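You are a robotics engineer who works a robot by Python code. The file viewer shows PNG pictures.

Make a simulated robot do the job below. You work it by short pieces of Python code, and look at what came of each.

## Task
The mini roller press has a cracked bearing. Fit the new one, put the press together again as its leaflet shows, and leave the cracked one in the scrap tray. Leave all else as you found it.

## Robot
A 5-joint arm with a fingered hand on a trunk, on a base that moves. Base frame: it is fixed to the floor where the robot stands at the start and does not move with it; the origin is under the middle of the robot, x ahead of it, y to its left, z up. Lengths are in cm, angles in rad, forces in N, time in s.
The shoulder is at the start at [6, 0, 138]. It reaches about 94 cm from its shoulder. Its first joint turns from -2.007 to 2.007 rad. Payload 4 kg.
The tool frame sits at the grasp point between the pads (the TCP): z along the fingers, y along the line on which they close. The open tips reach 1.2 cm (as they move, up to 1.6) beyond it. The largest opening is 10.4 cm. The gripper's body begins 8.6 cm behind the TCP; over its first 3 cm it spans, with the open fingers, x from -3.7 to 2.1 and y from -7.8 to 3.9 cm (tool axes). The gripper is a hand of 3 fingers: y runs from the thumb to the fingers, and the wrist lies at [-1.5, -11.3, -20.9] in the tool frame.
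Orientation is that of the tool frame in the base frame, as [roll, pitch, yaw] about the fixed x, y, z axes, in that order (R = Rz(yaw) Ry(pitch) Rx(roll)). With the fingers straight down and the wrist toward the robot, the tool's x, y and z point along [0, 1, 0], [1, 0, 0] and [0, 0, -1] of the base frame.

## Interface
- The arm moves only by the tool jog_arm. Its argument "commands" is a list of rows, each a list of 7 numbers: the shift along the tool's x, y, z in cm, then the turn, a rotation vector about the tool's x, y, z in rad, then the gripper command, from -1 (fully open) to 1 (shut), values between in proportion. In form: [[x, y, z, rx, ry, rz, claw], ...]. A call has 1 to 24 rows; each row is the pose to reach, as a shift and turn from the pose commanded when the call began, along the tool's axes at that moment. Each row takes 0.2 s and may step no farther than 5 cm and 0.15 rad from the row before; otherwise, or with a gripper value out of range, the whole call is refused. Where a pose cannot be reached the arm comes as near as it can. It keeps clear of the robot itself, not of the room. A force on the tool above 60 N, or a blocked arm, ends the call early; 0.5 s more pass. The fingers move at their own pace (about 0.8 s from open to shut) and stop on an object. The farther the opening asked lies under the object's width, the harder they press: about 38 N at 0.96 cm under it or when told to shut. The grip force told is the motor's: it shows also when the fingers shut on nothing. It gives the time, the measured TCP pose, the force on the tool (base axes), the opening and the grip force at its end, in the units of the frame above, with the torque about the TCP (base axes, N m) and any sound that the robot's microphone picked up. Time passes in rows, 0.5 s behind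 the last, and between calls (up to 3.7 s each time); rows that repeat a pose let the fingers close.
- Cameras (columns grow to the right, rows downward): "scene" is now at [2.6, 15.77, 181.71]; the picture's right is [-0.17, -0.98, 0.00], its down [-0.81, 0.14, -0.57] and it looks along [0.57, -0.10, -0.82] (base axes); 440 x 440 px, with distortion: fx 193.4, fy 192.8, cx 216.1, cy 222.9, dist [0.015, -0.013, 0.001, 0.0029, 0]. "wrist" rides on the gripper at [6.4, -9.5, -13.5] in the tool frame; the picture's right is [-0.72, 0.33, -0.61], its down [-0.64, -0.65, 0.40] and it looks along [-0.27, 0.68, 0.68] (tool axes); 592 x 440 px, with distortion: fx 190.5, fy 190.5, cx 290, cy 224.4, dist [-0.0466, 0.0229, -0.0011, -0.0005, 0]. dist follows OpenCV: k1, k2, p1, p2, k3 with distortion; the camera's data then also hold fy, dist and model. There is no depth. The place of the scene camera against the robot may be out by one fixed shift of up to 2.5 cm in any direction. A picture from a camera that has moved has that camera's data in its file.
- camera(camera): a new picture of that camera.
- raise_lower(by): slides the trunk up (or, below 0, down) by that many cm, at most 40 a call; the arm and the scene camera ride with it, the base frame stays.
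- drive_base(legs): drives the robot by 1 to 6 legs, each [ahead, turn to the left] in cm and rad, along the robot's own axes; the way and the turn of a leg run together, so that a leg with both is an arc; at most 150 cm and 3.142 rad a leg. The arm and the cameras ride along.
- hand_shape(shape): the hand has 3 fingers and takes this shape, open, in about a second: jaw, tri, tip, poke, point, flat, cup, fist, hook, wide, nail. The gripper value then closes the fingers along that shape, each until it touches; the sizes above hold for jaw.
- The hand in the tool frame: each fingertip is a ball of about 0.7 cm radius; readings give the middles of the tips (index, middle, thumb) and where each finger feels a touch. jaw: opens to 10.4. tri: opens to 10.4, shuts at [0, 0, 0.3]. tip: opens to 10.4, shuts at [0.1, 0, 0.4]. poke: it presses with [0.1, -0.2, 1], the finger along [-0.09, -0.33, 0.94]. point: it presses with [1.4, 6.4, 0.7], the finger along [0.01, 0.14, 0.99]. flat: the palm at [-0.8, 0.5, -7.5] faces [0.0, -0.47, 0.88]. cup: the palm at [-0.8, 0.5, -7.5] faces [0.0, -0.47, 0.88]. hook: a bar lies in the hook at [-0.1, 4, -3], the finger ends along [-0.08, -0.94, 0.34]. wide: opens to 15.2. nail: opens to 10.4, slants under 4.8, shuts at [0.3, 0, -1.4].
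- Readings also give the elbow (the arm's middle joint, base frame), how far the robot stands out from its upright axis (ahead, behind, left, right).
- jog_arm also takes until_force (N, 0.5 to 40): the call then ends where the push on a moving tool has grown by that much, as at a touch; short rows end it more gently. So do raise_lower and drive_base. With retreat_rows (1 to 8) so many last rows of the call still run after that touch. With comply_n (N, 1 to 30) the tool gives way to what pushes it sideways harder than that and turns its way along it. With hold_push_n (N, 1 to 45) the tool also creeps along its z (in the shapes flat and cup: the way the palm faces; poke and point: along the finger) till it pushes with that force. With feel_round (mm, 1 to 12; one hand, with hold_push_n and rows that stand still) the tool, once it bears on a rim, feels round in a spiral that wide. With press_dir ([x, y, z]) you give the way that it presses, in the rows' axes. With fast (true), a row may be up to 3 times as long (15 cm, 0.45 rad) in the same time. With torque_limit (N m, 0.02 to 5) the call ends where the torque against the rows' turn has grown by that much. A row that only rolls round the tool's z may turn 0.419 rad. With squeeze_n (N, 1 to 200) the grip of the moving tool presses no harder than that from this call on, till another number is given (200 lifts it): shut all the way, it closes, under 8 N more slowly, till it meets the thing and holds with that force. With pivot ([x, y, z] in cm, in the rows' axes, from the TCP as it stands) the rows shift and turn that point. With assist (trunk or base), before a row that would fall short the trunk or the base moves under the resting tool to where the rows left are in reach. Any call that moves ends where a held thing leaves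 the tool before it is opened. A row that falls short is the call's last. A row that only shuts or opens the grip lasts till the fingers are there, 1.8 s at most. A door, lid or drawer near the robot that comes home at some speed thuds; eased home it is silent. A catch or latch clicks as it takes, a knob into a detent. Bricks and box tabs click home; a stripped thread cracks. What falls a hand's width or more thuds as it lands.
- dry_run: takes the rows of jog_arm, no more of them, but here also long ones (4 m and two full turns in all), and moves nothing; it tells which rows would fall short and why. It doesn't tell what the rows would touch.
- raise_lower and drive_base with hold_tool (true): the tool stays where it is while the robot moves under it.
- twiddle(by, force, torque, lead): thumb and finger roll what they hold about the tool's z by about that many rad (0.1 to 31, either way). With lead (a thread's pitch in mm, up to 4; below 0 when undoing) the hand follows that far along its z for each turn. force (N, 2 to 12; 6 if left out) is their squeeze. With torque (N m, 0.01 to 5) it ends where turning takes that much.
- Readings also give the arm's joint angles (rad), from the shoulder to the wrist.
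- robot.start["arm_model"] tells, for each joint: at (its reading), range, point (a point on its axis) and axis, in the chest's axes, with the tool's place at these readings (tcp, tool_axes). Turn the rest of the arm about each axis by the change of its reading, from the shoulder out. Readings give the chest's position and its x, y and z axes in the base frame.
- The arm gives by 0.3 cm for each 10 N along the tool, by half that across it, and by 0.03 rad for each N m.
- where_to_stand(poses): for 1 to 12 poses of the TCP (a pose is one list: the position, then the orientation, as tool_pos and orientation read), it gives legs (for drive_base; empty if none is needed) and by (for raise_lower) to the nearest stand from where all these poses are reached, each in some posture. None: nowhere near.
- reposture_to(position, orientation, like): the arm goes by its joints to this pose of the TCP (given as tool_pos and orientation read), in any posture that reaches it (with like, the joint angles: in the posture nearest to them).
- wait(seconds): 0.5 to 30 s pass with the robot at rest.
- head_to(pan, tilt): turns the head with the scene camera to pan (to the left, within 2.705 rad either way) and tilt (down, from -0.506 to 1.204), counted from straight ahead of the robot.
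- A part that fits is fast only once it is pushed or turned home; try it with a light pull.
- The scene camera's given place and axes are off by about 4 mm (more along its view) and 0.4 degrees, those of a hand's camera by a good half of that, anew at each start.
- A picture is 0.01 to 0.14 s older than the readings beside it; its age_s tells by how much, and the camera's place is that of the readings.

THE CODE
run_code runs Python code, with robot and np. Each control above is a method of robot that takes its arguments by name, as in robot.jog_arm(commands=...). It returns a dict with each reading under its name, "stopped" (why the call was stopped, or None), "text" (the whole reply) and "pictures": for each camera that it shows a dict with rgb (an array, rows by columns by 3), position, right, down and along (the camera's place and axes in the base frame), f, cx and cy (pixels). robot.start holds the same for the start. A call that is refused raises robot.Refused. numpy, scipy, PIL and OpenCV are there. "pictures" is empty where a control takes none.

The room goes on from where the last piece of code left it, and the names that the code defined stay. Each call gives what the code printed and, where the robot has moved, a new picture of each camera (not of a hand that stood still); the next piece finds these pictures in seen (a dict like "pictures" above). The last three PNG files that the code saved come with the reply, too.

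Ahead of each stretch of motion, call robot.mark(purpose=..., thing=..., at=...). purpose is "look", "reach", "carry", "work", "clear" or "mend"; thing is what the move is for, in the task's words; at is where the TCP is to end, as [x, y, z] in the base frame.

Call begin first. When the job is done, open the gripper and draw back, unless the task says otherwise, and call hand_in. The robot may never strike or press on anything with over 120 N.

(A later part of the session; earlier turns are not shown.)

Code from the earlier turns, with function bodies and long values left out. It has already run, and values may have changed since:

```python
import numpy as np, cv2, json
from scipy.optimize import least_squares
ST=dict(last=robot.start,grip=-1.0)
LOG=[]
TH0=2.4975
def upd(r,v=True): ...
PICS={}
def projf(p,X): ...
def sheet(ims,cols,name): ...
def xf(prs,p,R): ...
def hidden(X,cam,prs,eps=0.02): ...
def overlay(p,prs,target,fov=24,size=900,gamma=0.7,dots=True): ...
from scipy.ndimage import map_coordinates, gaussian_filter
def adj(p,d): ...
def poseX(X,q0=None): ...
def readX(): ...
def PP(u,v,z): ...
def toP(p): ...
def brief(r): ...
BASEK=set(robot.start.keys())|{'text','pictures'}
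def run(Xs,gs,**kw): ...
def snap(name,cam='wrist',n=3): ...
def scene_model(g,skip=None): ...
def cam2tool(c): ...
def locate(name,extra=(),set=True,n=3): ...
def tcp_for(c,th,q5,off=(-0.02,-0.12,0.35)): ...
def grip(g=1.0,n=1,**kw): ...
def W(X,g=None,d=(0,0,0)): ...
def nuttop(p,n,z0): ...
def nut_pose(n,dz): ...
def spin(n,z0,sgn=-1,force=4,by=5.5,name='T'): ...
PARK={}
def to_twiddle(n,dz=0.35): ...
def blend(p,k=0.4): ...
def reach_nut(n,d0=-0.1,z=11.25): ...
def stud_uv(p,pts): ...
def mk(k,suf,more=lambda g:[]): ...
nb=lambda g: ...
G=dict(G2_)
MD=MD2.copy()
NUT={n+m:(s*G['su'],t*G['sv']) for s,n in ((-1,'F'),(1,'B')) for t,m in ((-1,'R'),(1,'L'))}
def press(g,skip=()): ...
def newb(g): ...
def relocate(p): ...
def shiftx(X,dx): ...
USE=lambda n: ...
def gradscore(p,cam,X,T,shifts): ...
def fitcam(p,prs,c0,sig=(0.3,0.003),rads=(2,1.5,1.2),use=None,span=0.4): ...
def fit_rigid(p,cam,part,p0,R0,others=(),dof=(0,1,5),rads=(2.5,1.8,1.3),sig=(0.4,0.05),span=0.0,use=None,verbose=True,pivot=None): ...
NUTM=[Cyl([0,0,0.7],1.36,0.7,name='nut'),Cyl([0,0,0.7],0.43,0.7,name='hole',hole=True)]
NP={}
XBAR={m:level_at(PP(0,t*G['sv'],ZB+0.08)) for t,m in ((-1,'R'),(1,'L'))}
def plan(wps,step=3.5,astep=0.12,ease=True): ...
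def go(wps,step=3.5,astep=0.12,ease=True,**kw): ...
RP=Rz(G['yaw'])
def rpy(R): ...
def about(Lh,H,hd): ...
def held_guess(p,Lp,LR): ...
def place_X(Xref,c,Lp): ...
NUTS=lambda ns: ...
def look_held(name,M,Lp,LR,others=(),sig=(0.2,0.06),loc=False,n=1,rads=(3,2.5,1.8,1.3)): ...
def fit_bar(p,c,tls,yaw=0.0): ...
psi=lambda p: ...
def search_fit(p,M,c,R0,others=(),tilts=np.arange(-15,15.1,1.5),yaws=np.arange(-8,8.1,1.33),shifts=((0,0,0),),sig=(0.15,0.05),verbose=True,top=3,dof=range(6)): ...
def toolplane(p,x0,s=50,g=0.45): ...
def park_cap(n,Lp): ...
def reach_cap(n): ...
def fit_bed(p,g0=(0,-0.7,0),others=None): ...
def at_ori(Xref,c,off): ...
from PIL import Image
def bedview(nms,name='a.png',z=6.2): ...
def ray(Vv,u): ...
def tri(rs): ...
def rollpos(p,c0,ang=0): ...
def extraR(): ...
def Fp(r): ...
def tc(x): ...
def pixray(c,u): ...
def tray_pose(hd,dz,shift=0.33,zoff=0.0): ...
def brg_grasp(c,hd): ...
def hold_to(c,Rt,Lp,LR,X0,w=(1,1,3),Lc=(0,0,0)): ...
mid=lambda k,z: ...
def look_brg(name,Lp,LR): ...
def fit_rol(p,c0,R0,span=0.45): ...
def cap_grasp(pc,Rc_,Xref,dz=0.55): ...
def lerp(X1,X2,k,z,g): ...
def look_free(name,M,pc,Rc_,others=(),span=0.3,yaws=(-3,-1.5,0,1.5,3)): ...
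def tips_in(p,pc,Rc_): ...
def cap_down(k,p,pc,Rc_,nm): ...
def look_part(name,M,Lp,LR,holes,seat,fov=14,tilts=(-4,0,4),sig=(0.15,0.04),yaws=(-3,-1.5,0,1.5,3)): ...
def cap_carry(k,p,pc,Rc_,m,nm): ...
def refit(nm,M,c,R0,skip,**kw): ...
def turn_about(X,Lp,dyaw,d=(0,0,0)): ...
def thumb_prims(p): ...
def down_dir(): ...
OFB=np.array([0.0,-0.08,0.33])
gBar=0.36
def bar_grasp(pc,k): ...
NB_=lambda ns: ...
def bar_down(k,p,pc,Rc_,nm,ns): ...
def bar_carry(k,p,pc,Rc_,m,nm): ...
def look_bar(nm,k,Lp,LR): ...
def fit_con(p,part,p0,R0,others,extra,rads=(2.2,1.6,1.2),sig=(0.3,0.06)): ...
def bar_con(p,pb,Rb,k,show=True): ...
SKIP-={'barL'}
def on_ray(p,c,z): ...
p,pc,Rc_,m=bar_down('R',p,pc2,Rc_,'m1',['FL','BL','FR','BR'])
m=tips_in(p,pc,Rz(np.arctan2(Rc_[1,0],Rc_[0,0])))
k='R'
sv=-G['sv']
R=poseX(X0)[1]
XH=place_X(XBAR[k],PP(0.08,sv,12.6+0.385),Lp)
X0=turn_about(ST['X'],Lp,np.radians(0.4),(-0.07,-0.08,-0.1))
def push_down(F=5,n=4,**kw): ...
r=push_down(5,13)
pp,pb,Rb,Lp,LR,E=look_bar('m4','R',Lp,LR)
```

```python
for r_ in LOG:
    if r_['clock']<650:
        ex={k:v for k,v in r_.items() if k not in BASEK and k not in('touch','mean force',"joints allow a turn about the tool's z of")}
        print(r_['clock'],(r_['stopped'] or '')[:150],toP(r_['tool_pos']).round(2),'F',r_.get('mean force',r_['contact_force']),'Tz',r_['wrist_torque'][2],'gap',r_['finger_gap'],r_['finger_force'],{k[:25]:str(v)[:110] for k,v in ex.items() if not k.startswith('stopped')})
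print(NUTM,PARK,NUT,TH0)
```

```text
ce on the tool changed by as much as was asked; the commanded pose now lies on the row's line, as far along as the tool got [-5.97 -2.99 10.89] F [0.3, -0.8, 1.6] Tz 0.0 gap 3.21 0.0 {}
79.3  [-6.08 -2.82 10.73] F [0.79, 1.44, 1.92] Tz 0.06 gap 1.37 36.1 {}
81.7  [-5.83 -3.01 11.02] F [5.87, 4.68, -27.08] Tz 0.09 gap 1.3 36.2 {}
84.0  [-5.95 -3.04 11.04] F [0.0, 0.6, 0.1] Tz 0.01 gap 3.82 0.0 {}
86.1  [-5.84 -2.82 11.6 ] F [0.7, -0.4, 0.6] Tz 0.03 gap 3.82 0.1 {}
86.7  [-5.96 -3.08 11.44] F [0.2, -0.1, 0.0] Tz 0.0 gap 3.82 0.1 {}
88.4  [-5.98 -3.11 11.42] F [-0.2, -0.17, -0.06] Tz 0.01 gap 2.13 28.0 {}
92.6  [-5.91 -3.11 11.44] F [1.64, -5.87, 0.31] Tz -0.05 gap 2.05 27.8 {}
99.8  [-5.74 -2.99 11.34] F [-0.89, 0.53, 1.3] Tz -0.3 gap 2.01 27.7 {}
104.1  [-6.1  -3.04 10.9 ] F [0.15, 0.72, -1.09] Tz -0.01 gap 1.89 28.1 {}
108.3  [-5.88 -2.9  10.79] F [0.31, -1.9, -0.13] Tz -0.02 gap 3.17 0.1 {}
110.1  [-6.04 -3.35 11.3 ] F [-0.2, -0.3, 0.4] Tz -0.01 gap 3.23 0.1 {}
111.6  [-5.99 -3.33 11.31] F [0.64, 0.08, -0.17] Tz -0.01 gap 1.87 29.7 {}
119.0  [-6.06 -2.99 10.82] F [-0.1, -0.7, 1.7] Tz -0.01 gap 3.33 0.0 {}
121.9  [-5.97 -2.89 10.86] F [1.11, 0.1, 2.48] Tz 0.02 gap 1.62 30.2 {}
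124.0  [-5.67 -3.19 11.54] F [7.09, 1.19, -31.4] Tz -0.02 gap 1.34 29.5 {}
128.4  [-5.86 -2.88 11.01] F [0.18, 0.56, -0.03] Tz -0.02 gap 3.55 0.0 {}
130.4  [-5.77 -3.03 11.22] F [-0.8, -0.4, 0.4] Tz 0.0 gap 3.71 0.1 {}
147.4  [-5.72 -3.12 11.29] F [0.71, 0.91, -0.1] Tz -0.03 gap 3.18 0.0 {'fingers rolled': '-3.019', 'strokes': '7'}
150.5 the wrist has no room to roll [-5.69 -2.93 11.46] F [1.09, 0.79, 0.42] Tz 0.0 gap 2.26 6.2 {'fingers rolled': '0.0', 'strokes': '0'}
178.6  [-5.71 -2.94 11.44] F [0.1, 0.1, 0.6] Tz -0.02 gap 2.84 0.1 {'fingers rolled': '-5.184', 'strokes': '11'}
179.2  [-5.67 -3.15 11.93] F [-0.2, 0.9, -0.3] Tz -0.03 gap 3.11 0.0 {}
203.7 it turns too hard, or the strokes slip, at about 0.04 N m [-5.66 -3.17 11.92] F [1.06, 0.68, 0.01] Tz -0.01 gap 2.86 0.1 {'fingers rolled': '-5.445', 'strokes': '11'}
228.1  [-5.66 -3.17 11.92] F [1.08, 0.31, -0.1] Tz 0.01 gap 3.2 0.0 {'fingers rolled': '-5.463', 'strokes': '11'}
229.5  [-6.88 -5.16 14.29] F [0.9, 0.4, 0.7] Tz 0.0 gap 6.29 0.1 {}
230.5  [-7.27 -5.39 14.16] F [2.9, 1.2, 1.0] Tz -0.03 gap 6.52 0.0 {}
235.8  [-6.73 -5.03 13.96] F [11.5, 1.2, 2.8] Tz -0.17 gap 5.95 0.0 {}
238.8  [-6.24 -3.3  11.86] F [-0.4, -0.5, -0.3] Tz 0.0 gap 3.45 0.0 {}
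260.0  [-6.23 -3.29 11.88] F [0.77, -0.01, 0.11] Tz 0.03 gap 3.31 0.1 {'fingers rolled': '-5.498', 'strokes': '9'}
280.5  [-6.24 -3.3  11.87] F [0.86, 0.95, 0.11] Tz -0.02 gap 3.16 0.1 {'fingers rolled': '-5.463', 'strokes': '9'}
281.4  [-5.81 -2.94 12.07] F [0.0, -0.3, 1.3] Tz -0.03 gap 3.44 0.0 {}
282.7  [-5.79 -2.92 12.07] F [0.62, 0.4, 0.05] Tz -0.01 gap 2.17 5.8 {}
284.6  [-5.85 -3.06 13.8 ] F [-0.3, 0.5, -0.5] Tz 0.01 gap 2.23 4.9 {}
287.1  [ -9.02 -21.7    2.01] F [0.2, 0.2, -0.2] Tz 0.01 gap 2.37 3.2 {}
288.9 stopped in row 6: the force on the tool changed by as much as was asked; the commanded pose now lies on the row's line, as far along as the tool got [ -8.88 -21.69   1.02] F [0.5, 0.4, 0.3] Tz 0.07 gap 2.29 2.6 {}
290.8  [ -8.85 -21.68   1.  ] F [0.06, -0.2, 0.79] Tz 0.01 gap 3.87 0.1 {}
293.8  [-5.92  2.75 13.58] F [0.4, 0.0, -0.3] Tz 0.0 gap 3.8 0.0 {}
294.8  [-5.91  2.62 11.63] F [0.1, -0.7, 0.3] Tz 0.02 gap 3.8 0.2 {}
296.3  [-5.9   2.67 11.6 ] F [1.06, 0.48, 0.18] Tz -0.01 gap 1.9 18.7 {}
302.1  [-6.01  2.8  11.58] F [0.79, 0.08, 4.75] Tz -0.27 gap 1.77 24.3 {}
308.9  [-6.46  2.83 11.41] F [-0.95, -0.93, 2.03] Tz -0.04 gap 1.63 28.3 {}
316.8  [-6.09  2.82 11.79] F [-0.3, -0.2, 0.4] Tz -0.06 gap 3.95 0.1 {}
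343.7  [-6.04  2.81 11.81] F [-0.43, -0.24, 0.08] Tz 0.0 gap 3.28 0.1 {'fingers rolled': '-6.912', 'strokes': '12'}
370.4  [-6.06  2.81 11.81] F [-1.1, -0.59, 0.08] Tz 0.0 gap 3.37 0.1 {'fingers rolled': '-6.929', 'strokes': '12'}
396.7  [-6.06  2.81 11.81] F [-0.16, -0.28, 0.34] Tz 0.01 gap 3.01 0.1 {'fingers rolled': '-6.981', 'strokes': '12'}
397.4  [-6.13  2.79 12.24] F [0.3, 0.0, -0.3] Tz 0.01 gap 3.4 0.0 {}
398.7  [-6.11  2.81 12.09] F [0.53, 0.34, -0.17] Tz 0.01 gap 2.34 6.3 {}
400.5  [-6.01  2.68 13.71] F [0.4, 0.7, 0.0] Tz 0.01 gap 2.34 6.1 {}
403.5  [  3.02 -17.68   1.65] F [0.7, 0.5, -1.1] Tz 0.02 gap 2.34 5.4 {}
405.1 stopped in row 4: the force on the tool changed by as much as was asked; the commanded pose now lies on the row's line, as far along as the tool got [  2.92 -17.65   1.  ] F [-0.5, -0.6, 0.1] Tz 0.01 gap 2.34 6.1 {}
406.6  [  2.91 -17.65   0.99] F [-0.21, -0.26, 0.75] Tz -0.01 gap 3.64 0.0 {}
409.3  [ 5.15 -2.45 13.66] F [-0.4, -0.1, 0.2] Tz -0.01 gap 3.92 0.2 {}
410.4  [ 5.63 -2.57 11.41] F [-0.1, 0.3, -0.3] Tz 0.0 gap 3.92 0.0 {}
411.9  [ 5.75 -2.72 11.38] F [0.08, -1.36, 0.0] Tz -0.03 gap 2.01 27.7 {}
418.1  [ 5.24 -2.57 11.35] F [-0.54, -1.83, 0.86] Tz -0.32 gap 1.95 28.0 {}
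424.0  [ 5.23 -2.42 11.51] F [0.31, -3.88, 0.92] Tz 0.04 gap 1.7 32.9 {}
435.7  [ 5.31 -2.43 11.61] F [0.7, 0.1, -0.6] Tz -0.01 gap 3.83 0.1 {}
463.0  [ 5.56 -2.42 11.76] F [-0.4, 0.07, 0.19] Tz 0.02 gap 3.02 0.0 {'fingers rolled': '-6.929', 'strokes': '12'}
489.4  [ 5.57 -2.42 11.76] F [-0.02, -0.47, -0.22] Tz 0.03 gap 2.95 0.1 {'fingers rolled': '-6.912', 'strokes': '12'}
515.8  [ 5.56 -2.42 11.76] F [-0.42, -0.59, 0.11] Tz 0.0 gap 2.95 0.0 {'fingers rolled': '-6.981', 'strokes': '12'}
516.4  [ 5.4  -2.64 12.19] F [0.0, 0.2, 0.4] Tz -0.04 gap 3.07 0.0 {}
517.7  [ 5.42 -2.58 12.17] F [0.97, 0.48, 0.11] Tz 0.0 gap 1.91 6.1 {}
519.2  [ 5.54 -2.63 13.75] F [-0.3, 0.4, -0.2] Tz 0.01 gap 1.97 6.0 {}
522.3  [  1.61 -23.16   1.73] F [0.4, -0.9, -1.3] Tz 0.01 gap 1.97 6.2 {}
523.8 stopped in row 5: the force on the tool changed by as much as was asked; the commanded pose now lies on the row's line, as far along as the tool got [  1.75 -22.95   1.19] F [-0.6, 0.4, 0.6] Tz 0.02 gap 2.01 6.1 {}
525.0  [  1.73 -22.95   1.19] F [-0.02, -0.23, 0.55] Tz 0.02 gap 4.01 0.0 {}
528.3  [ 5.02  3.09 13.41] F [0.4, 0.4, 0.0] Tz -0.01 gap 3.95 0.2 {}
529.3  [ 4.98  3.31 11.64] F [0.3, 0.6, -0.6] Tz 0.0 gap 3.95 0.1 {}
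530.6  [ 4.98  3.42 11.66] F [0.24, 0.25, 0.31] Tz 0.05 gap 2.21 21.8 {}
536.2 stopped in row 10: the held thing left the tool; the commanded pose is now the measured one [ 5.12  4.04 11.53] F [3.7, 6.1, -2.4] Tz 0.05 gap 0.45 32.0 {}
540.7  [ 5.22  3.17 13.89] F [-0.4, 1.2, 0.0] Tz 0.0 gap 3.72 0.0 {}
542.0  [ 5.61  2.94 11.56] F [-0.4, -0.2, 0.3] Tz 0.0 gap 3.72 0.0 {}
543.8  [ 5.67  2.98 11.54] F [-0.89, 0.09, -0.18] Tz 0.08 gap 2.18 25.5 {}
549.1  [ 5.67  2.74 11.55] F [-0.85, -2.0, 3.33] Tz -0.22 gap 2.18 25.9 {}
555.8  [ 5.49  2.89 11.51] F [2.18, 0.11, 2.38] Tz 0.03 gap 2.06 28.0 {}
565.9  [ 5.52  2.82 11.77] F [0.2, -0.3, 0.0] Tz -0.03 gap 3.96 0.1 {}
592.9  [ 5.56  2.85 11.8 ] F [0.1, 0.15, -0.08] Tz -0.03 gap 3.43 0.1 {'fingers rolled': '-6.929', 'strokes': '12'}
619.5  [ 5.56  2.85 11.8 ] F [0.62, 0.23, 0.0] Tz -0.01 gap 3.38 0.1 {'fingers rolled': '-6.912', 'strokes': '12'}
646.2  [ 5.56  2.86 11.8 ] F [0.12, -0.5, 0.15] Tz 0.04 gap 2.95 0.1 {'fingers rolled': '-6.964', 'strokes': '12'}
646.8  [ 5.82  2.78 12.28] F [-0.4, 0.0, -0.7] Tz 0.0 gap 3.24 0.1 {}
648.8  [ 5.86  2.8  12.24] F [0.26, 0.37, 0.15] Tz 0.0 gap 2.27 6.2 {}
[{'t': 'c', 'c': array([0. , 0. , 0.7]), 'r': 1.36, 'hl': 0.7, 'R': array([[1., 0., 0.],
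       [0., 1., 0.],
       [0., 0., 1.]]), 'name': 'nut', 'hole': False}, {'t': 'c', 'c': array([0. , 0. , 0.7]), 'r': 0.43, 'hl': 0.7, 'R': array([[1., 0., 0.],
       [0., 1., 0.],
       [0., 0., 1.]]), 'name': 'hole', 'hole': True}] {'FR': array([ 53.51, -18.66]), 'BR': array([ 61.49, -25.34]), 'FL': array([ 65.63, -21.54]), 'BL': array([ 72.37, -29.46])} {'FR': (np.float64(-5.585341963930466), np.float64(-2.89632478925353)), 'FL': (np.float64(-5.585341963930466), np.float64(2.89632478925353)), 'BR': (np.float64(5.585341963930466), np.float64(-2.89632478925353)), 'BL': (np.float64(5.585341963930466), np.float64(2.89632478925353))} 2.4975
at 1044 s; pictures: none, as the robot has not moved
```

```python
blend(pp,0.5);SKIP-={'barR'}
X1=ST['X'].copy()
robot.mark(purpose='clear',thing='tie bar',at=list(X1[:3]+[0,0,5]))
r=run([X1+np.r_[0,0,d,0,0] for d in (0.08,0.15,0.35)],[0.48]*3)
OFN=np.array([0.0,-0.08,0.35]);gNut=0.2
def nut_grasp(c): return np.r_[tcp_for(np.r_[c[:2],81.15],TH0,0,OFN),TH0,0]
def nut_look_free(nm,c):
    p=snap(nm,n=3);p['cam']=adj(p,MD);p['loc']=cam2tool(p['cam'])
    a,b=fit_rigid(p,p['cam'],NUTM,np.r_[c[:2],80.17],np.eye(3),[],dof=(0,1,2),span=0.5,sig=(0.3,0.3,0.08,1,1,1))
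    c_=dict(p['cam']);c_['rgb']=p['rgb'];Image.fromarray(overlay(c_,xf(NUTM,a,b),a+[0,0,1],10,700,gamma=0.7)).save('a.png')
    print('nut',a,'reading - plan',p['loc'][0]-ST['X'][:3]);return p,a
def nut_reach(n,X1,g0):
    XC=nut_grasp(NP[n]);robot.mark(purpose='reach',thing='thumb nut',at=list(XC[:3]))
    r=go([W(X1,g0,(0,0,2.0)),lerp(X1,XC,0.05,94.3,gNut),lerp(X1,XC,0.3,94.5,gNut),lerp(X1,XC,0.7,90.5,gNut),lerp(X1,XC,0.94,86.2,gNut),W(XC,gNut,(0,0,2.0))],step=2.8)
    return nut_look_free('N'+n+'0',NP[n])
p,a=nut_reach('BL',X1,0.48)
```

```text
t 1046.9 stop None | uvz [ 0.01 -2.76 10.7 ] F [0.1, -0.2, 0.3] T [0.06, -0.01, 0.02] gap 2.78 grip 0.1 tips [0.01, 2.07, 0.32] [0.05, -2.12, 0.31]
    {"joints allow a turn about the tool's z of": [0.0, 0.0]}
t 1050.0 stop None | uvz [ 12.84 -20.92   3.41] F [-0.8, 0.3, 0.3] T [-0.03, 0.0, 0.0] gap 4.1 grip 0.0 tips [-0.04, 2.77, 0.38] [0.0, -2.77, 0.31]
    {"joints allow a turn about the tool's z of": [0.0, 0.0]}
fit n 11 med 0.19 d [-0.49 -0.46 -0.01] [0. 0. 0.] sd [0.06 0.04 0.08]
nut [ 71.83 -30.03  80.16] reading - plan [-0.17 -0.02  0.03]
at 1050 s; pictures: scene, wrist, a.png
```

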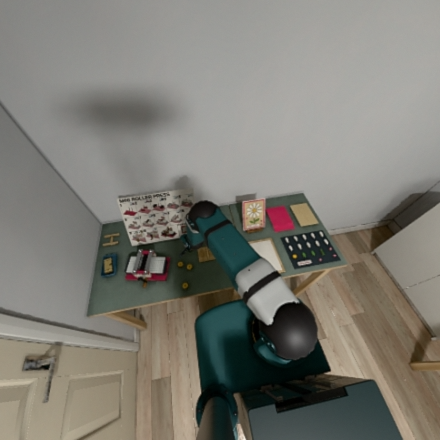

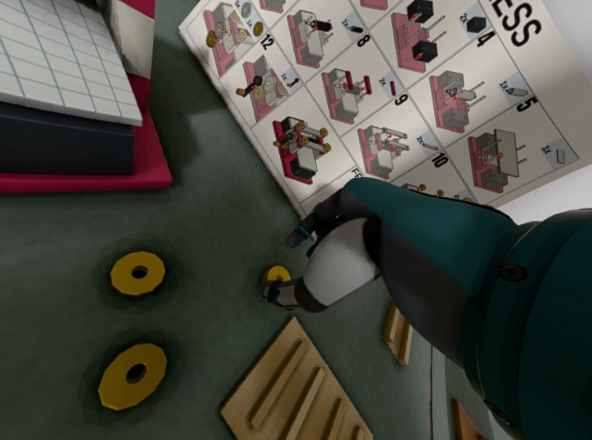

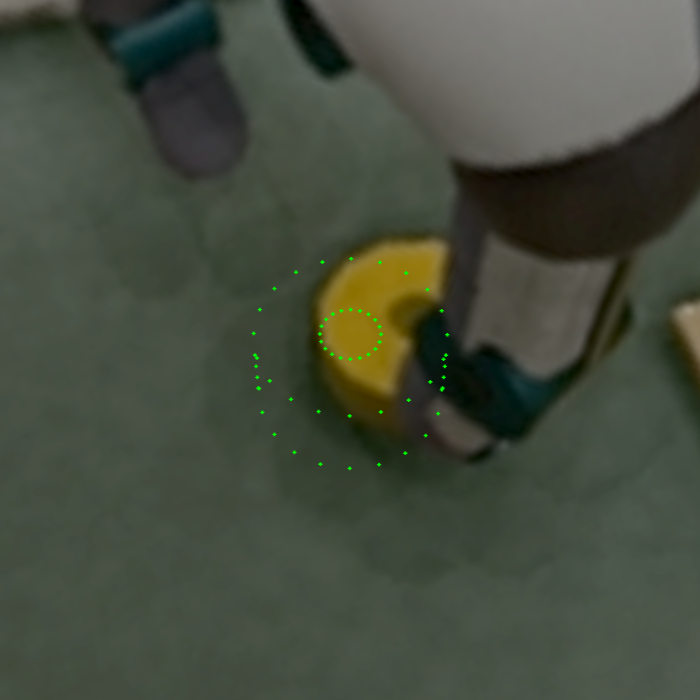

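```python
def yellow(p):
    A=p['rgb'].astype(float);return gaussian_filter(np.minimum(A[...,0],A[...,1]*1.3)-A[...,2],0.4)
def nut_top_fit(p,c,z,span=0.8,verbose=True):
    """middle of a nut's top face at height z, by its yellow rim (the parts that the fingers hide don't count)"""
    cam=p['cam'];Y=yellow(p);t,R=p['loc'];occ=[]
    for tp in (p['tips'][0],p['tips'][2]): occ.append(dict(t='c',c=t+R@(np.array(tp)+[0,0,-2.2]),r=1.15,hl=3.1,R=R,name='f',hole=False))
    an=np.linspace(0,2*np.pi,48,endpoint=False);D=np.c_[np.cos(an),np.sin(an),0*an];c=np.r_[c[:2],z]
    def samp(X): uv=projf(cam,X);return map_coordinates(Y,[uv[:,1],uv[:,0]],order=1)
    best=None
    for dx in np.arange(-span,span+.01,0.1):
        for dy in np.arange(-span,span+.01,0.1):
            cc=c+[dx,dy,0];s=np.clip(samp(cc+1.2*D)-samp(cc+1.5*D),0,None).sum()+0.3*np.clip(samp(cc+0.62*D)-samp(cc+0.25*D),0,None).sum()
            if best is None or s>best[0]: best=(s,cc)
    c=best[1];rs=np.arange(0.95,1.8,0.02)
    for it in range(2):
        vis=~hidden(c+1.4*D,cam['position'],occ);P=[]
        for d in D[vis]:
            y=samp(c+rs[:,None]*d);hi=np.median(y[:8]);lo=np.median(y[-8:])
            if hi-lo<15: continue
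            k=np.where(y<(hi+lo)/2)[0]
            if len(k) and k[0]>0: P.append(c+d*rs[k[0]])
        P=np.array(P);s=least_squares(lambda x:np.linalg.norm(P[:,:2]-x,axis=1)-1.34,c[:2],loss='cauchy',f_scale=0.05);c=np.r_[s.x,z]
    if verbose: print('top',c,'n',len(P),'med %.3f'%np.median(np.abs(s.fun)),'mean r',1.34+np.median(s.fun))
    return c
def show_nut(p,c,extra=(),fov=8,name='a.png',size=700):
    c_=dict(p['cam']);c_['rgb']=p['rgb'];im=overlay(c_,xf(NUTM,c-[0,0,1.4],np.eye(3))+list(extra),c-[0,0,0.5],fov,size,gamma=0.7)
    if name: Image.fromarray(im).save(name)
    return im
c=nut_top_fit(p,NP['BL'],81.58);ims=[show_nut(p,c,name=None,size=450)]
for n in ('FL','BR'): c2=nut_top_fit(p,NP[n],81.58);print(n,c2[:2]-NP[n][:2]);ims.append(show_nut(p,c2,name=None,size=450))
sheet(ims,3,'a.png');print(c[:2]-NP['BL'][:2])
```

```text
top [ 71.41 -30.41  81.58] n 8 med 0.021 mean r 1.3425157422554672
top [ 65.52 -21.73  81.58] n 48 med 0.047 mean r 1.38742971485139
FL [-0.06 -0.04]
top [ 61.47 -25.55  81.58] n 48 med 0.045 mean r 1.385165949926756
BR [-0.05 -0.05]
[-0.91 -0.83]
at 1050 s; pictures: a.png
```

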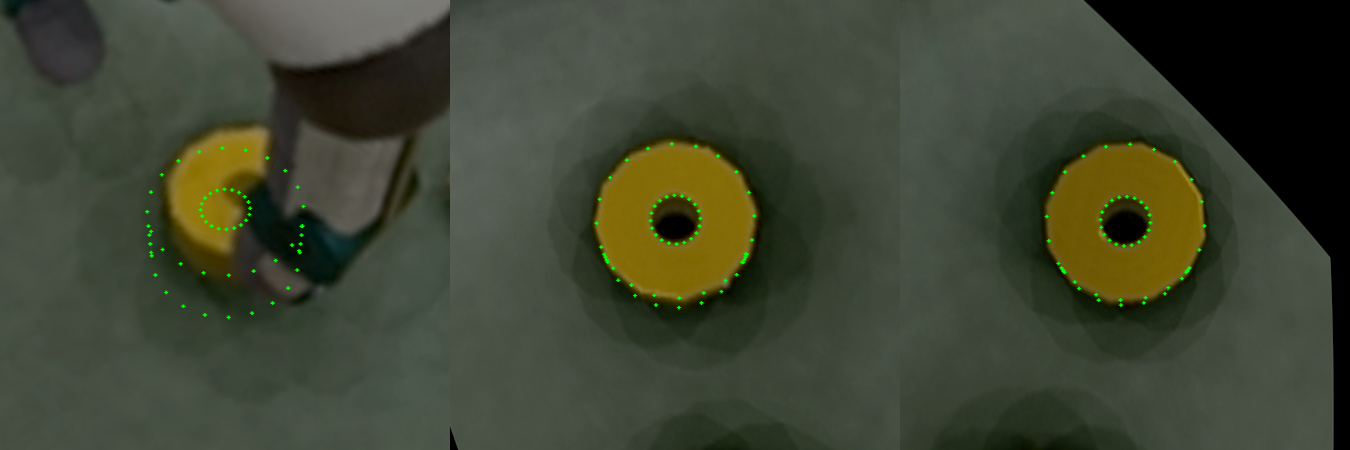

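```python
def nut_top_fit(p,c,z,span=0.4,verbose=True,r0=1.38):
    cam=p['cam'];Y=yellow(p);t,R=p['loc'];occ=[]
    for tp in (p['tips'][0],p['tips'][2]): occ.append(dict(t='c',c=t+R@(np.array(tp)+[0,0,-2.2]),r=1.2,hl=3.1,R=R,name='f',hole=False))
    an=np.linspace(0,2*np.pi,72,endpoint=False);D=np.c_[np.cos(an),np.sin(an),0*an];c=np.r_[c[:2],z]
    def samp(X): uv=projf(cam,X);return map_coordinates(Y,[uv[:,1],uv[:,0]],order=1)
    def visible(X):
        # the thumb (in front) hides; the index behind does not
        return ~hidden(X,cam['position'],occ[1:])
    Dv=D[visible(c+1.5*D)&visible(c+1.1*D)];best=None
    for dx in np.arange(-span,span+.01,0.1):
        for dy in np.arange(-span,span+.01,0.1):
            cc=c+[dx,dy,0];s=(samp(cc+1.25*Dv)-samp(cc+1.52*Dv)).sum()
            if best is None or s>best[0]: best=(s,cc)
    c=best[1];rs=np.arange(0.95,1.8,0.02)
    for it in range(2):
        P=[]
        for d in D[visible(c+1.5*D)&visible(c+1.1*D)]:
            y=samp(c+rs[:,None]*d);hi=np.median(y[:8]);lo=np.median(y[-8:])
            if hi-lo<15: continue
            k=np.where(y<(hi+lo)/2)[0]
            if len(k) and k[0]>0: P.append(c+d*rs[k[0]])
        P=np.array(P);s=least_squares(lambda x:np.linalg.norm(P[:,:2]-x,axis=1)-r0,c[:2],loss='cauchy',f_scale=0.05);c=np.r_[s.x,z]
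    if verbose: print('top',c,'n',len(P),'med %.3f'%np.median(np.abs(s.fun)))
    return c
c=nut_top_fit(p,NP['BL'],81.58);show_nut(p,c);print(c[:2]-NP['BL'][:2])
```

```text
top [ 71.42 -30.67  81.58] n 19 med 0.011
[-0.9  -1.09]
at 1050 s; pictures: a.png
```

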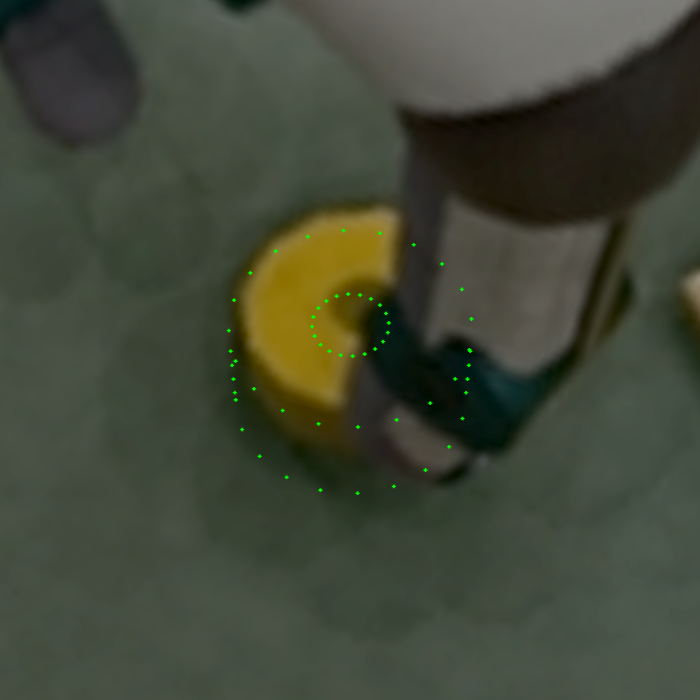

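```python
c=nut_top_fit(p,np.array([71.65,-30.4,0]),81.58,span=0.3);im1=show_nut(p,c,name=None,size=500);print(c[:2]-NP['BL'][:2])
p2=PICS['m0'];c2=nut_top_fit(p2,c,81.58,span=0.5);im2=show_nut(p2,c2,name=None,size=500)
sheet([im1,im2],2,'a.png')
```

```text
top [ 71.47 -30.94  81.58] n 11 med 0.008
[-0.84 -1.37]
top [ 71.11 -30.86  81.58] n 53 med 0.053
at 1050 s; pictures: a.png
```

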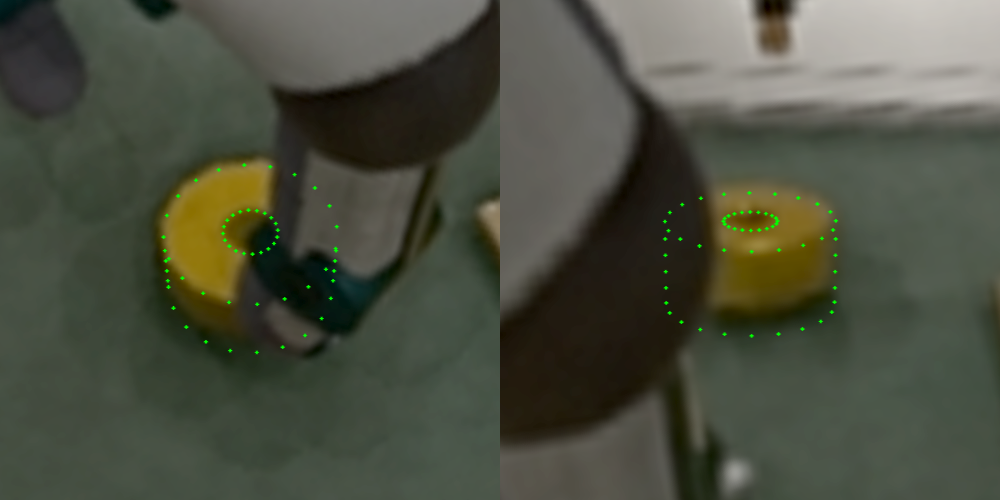

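```python
def nut_down(n,c,p):
    XC=nut_grasp(c-(p['loc'][0]-ST['X'][:3])*0.6)
    r=go([W(XC,gNut,(0,0,1.1)),W(XC,gNut)],step=0.9,until_force=3)
    p=snap('N'+n+'1',n=3);p['cam']=adj(p,MD);p['loc']=cam2tool(p['cam'])
    c=nut_top_fit(p,c,81.58,span=0.4);show_nut(p,c);t,R=p['loc']
    mid=t+R@((np.array(p['tips'][0])+p['tips'][2])/2);print('tips middle - nut top',mid-c,'in tool',R.T@(c-mid),'reading - plan',t-ST['X'][:3])
    return p,c,mid
p,c,mid=nut_down('BL',np.array([71.5,-30.8,81.58]),p)
```

```text
t 1051.5 stop None | uvz [ 12.88 -22.23   1.37] F [-0.5, 0.8, 0.4] T [0.0, -0.01, -0.01] gap 4.1 grip 0.0 tips [-0.04, 2.77, 0.38] [0.0, -2.77, 0.31]
    {"joints allow a turn about the tool's z of": [0.0, 0.0]}
top [ 71.48 -30.92  81.58] n 41 med 0.009
tips middle - nut top [ 0.13  0.04 -0.44] in tool [-0.04 -0.13 -0.44] reading - plan [-0.07 -0.07 -0.02]
at 1052 s; pictures: scene, wrist, a.png
```

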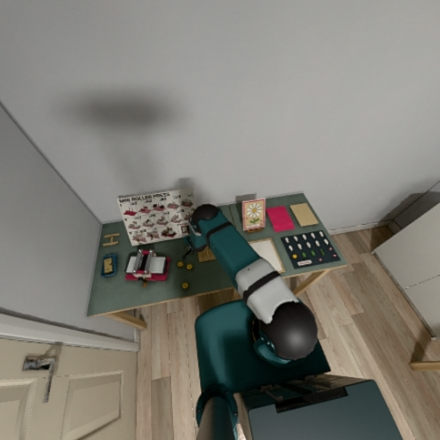

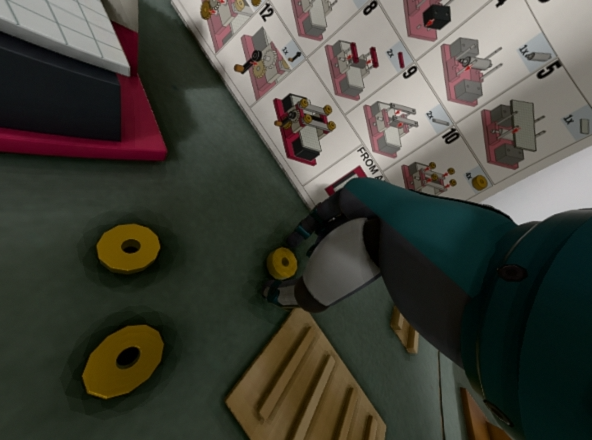

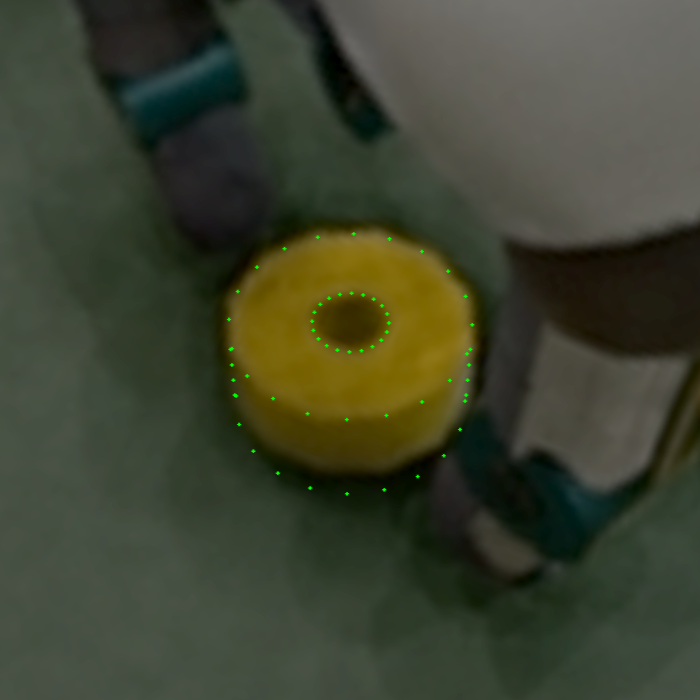

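```python
def nut_held(nm,n,Ln):
    p=locate(nm,set=False);t,R=p['loc'];c0_=t+R@Ln
    c=nut_top_fit(p,c0_,c0_[2],span=0.3);ym=(p['tips'][0][1]+p['tips'][2][1])/2
    o=np.array(p['cam']['position']);oy=(R.T@(o-t))[1];cy=(R.T@(c-t))[1];c2=o+(c-o)*(ym-oy)/(cy-oy)
    e1=toP(c)-np.r_[NUT[n],0];e2=toP(c2)-np.r_[NUT[n],0];print('top at assumed height',e1,'| by fingers',e2,'in tool',R.T@(c2-t))
    show_nut(p,c,[a for a in scene_model(G) if a['name'][:3] in('stu','bar')],fov=9,size=800)
    return p,(c+c2)/2,(e1+e2)/2
def nut_carry(n,p,c,mid):
    X0=ST['X'].copy();t,R=p['loc'];d=c-mid;d[2]=0;dt=R.T@d+[0,0.08,0]
    if np.linalg.norm(dt[:2])>0.15: X0[:3]+=R@np.array([dt[0],dt[1],0]);run([X0,X0],[gNut,gNut])
    r=grip(1.0,1,squeeze_n=7);r=grip(1.0,1)
    Ln=np.array([0,-0.08,(R.T@(c-t))[2]]);robot.mark(purpose='carry',thing='thumb nut',at=list(nut_pose(n,0.9)[:3]))
    XH=np.r_[tcp_for(PP(*NUT[n],12.5+1.4),TH0,0,Ln),TH0,0]
    r=go([W(X0,1,(0,0,1.8)),lerp(X0,XH,0.1,88,1),lerp(X0,XH,0.4,94,1),lerp(X0,XH,0.75,95.6,1),lerp(X0,XH,0.95,94.9,1),W(XH,1)],step=2.8)
    r=grip(1,1)
    return nut_held('N'+n+'2',n,Ln)+(Ln,)
pp,c,e,Ln=nut_carry('BL',p,c,mid)
```

```text
t 1053.2 stop None | uvz [ 12.96 -22.21   1.34] F [0.2, -0.4, 1.3] T [0.01, -0.01, 0.05] gap 1.97 grip 6.8 tips [-0.05, 1.73, 0.35] [-0.03, -1.84, 0.32]
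    {'mean force': [-0.06, 0.1, 0.31], 'touch': [[0.1, 1.27, 0.36], None, [-0.05, -1.31, 0.28]], "joints allow a turn about the tool's z of": [0.0, 0.0]}
t 1053.9 stop None | uvz [ 12.95 -22.22   1.31] F [-0.3, 0.0, -0.9] T [-0.01, 0.03, -0.02] gap 2.12 grip 6.8 tips [-0.02, 1.77, 0.38] [-0.03, -1.84, 0.32]
    {'mean force': [-0.03, 0.16, 0.16], 'touch': [[0.08, 1.28, 0.39], None, [-0.06, -1.35, 0.34]], "joints allow a turn about the tool's z of": [0.0, 0.0]}
t 1057.2 stop None | uvz [ 5.5   3.01 13.55] F [0.0, 0.3, -0.4] T [0.0, 0.02, 0.06] gap 2.12 grip 6.8 tips [-0.02, 1.77, 0.38] [-0.03, -1.84, 0.32]
    {'touch': [[0.14, 1.21, 0.33], None, [-0.06, -1.34, 0.24]], "joints allow a turn about the tool's z of": [0.0, 0.0]}
t 1057.4 stop None | uvz [ 5.48  3.02 13.56] F [-0.1, -0.7, -0.5] T [-0.01, 0.03, 0.0] gap 2.12 grip 6.9 tips [-0.02, 1.77, 0.38] [-0.03, -1.84, 0.32]
    {'mean force': [-0.22, 0.26, -0.33], 'touch': [[0.05, 1.36, 0.46], None, [-0.05, -1.34, 0.31]], "joints allow a turn about the tool's z of": [0.0, 0.0]}
locate n 331 med 0.35 uvz [ 5.32  3.12 13.53] vs plan [-0.26  0.14 -0.18] [2.81 3.47] vs reading [-0.16  0.1  -0.03] cam corr [-0.02 -0.18  0.  ] [-0.34 -2.09 -2.34]
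top [78.36 -5.41 93.8 ] n 30 med 0.038
top at assumed height [-0.59 -0.05 13.62] | by fingers [-0.16  0.1  13.07] in tool [-0.16 -0.03  0.46]
at 1057 s; pictures: scene, wrist, a.png
```

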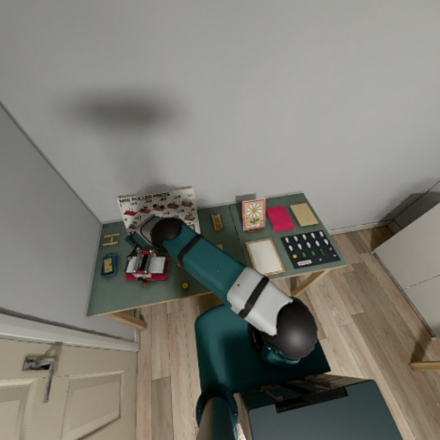

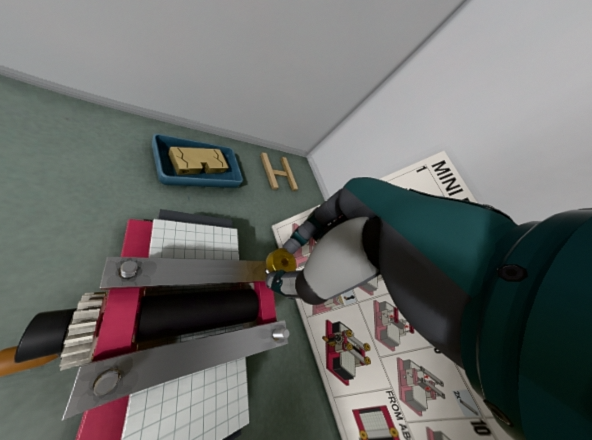

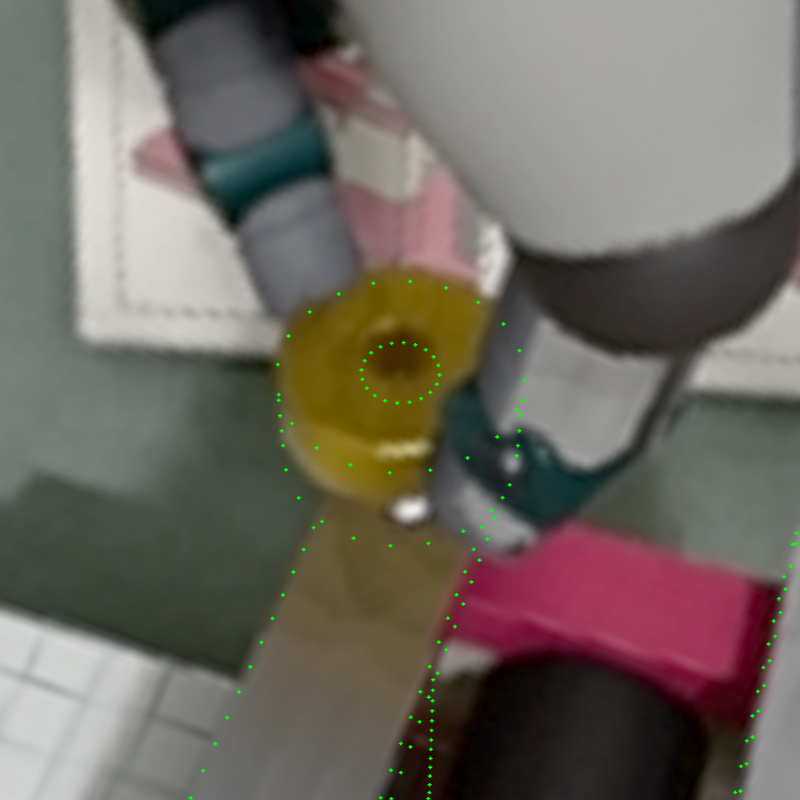

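```python
X0=ST['X']+np.r_[RP@np.array([0.22,-0.09,-0.1]),0,0]
r=run([X0,X0],[1,1])
r=push_down(3,10)
pp,c,e=nut_held('NBL3','BL',Ln+[0,0,0.1])
```

```text
t 1058.0 stop None | uvz [ 5.84  2.88 13.56] F [-0.7, 0.4, -0.3] T [0.0, 0.01, -0.01] gap 2.12 grip 7.0 tips [-0.02, 1.77, 0.38] [-0.03, -1.84, 0.32]
    {'touch': [[0.13, 1.27, 0.39], None, [-0.14, -1.32, 0.3]], "joints allow a turn about the tool's z of": [0.0, 0.0]}
t 1060.2 stop None | uvz [ 5.61  2.84 12.45] F [-0.3, 0.4, 2.3] T [-0.01, -0.01, 0.02] gap 2.25 grip 6.7 tips [0.0, 1.78, 0.41] [0.05, -1.91, 0.29]
    {'mean force': [-0.01, 0.12, -0.11], 'touch': [[-0.01, 1.34, 0.4], None, [0.03, -1.34, 0.38]], "joints allow a turn about the tool's z of": [0.0, 0.0]}
[-0.07  0.1  -0.11]
locate n 312 med 0.33 uvz [ 5.53  3.05 12.37] vs plan [-0.09  0.2  -0.08] [4.47 1.57] vs reading [-0.09  0.2  -0.08] cam corr [-0.2  -0.11 -0.01] [-0.2  -2.68 -2.39]
top [78.7  -5.55 92.54] n 31 med 0.054
top at assumed height [-0.23  0.01 12.36] | by fingers [-0.05  0.07 12.14] in tool [-0.05 -0.07  0.22]
at 1062 s; pictures: scene, wrist, a.png
```

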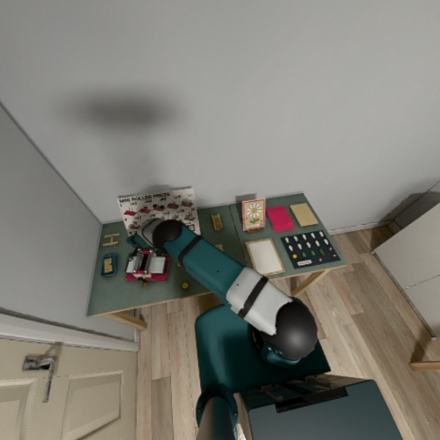

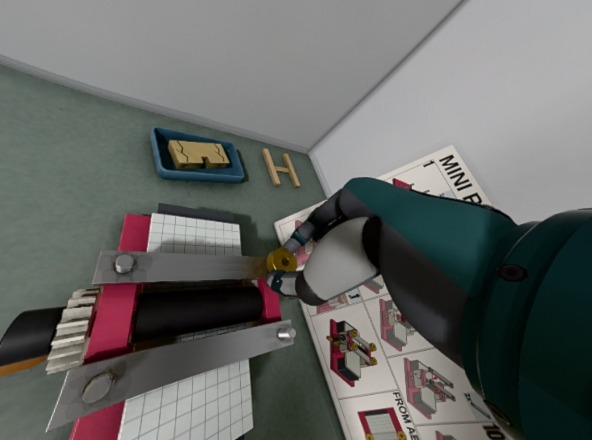

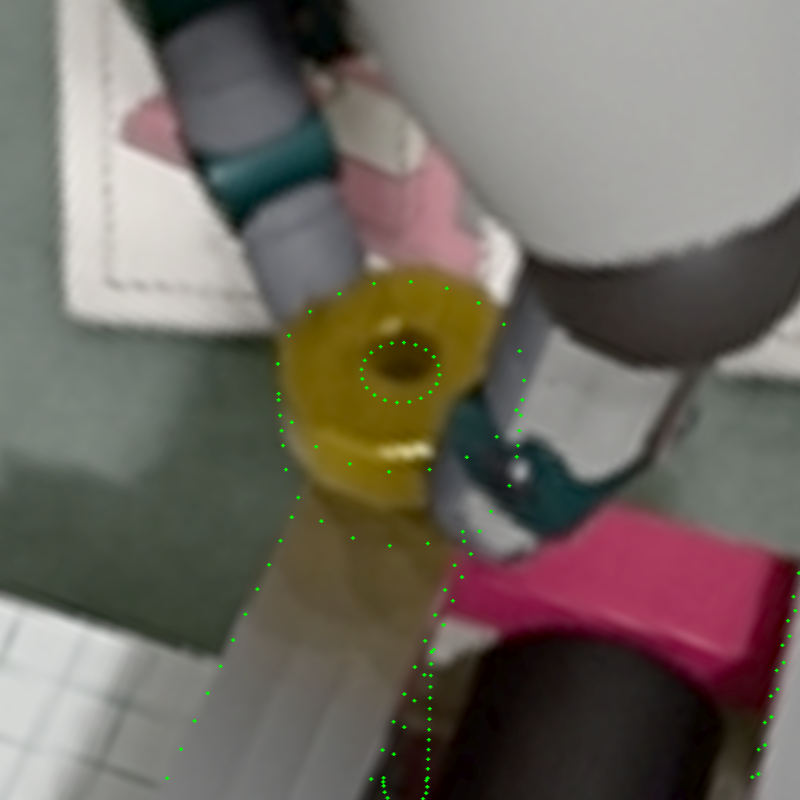

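```python
blend(pp,0.6)
robot.mark(purpose='work',thing='thumb nut',at=list(nut_pose('BL',0.35)[:3]))
r=to_twiddle('BL',0.35)
p=locate('NBL4',set=False);print('top before',nuttop(p,'BL',12.4))
z,r,p=spin('BL',12.3,sgn=+1,force=4,by=7,name='NBL5')
print(r['text'][-600:])
```

```text
t 1064.3 stop None | uvz [ 5.79  2.9  11.71] F [0.4, -0.2, 1.0] T [-0.01, -0.01, 0.0] gap 3.6 grip 0.1 tips [-0.03, 2.49, 0.41] [0.04, -2.62, 0.23]
    {"joints allow a turn about the tool's z of": [0.0, 0.0]}
locate n 312 med 0.30 uvz [ 5.74  2.96 11.7 ] vs plan [ 0.13  0.03 -0.15] [-1.37 -3.26] vs reading [-0.05  0.07 -0.01] cam corr [-0.11 -0.03  0.05] [-0.39  3.17 -4.12]
top before 12.5
t 1090.7 rolled 7.016 12 None gap 2.54 top 12.26 tool [ 5.7   3.   11.61]
-0.2]
mean force: [0.18, 0.33, -0.05]
wrist_torque: [0.01, 0.04, 0.0]
finger_gap: 2.54
finger_force: 0.1
shape: tip
fingertips: [[0.64, 2.02, 0.42], [-0.78, -0.3, -4.66], [-0.71, -2.19, 0.31]]
joint angles: [-0.737, 1.429, 0.0, 1.061, 0.0, 0.005, -0.003]
elbow: [46.29, -20.43, 139.04]
trunk travel left (down, up): [-89.1, 9.9]
robot x, y, heading: [9.26, -30.84, -0.364]
stands out: [61.3, 28.6, 52.5, 32.6]
chest position: [9.13, -30.9, 137.62]
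chest axes: [[0.9357, -0.3527, 0.0], [0.3527, 0.9357, -0.0002], [0.0001, 0.0002, 1.0]]
head pan, tilt: [-0.175, 0.958]
fingers rolled: 7.016
strokes: 12
at 1091 s; pictures: scene, wrist
```

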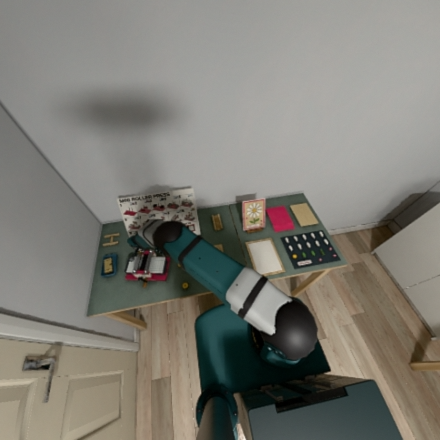

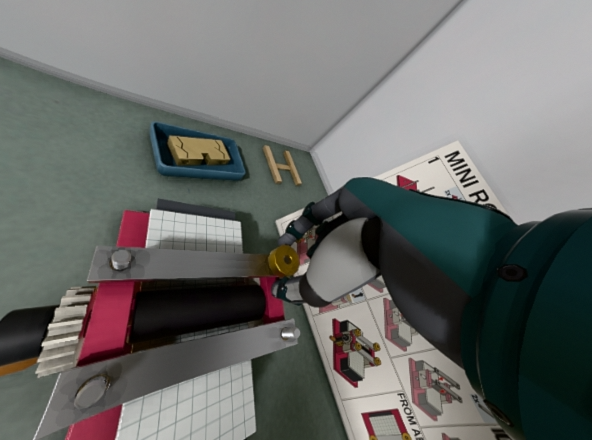

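```python
z,r,p=spin('BL',12.15,sgn=+1,force=4,by=7,name='NBL6')
if not r['stopped']:
    z,r,p=spin('BL',12.0,sgn=+1,force=4,by=7,name='NBL7')
ims=[]
for nm in ('NBL4','NBL5','NBL6','NBL7'):
    if nm in PICS: ims.append(show_nut(PICS[nm],PP(*NUT['BL'],11.89),name=None,fov=6,size=400))
sheet(ims,4,'a.png')
```

```text
t 1115.2 rolled 6.999 11 None gap 2.33 top 12.11 tool [ 5.68  3.01 11.64]
t 1135.8 rolled 5.707 9 it turns too hard, or the strokes slip, at about 0.21 N m gap 2.93 top 12.0 tool [ 5.66  3.02 11.65]
at 1136 s; pictures: scene, wrist, a.png
```

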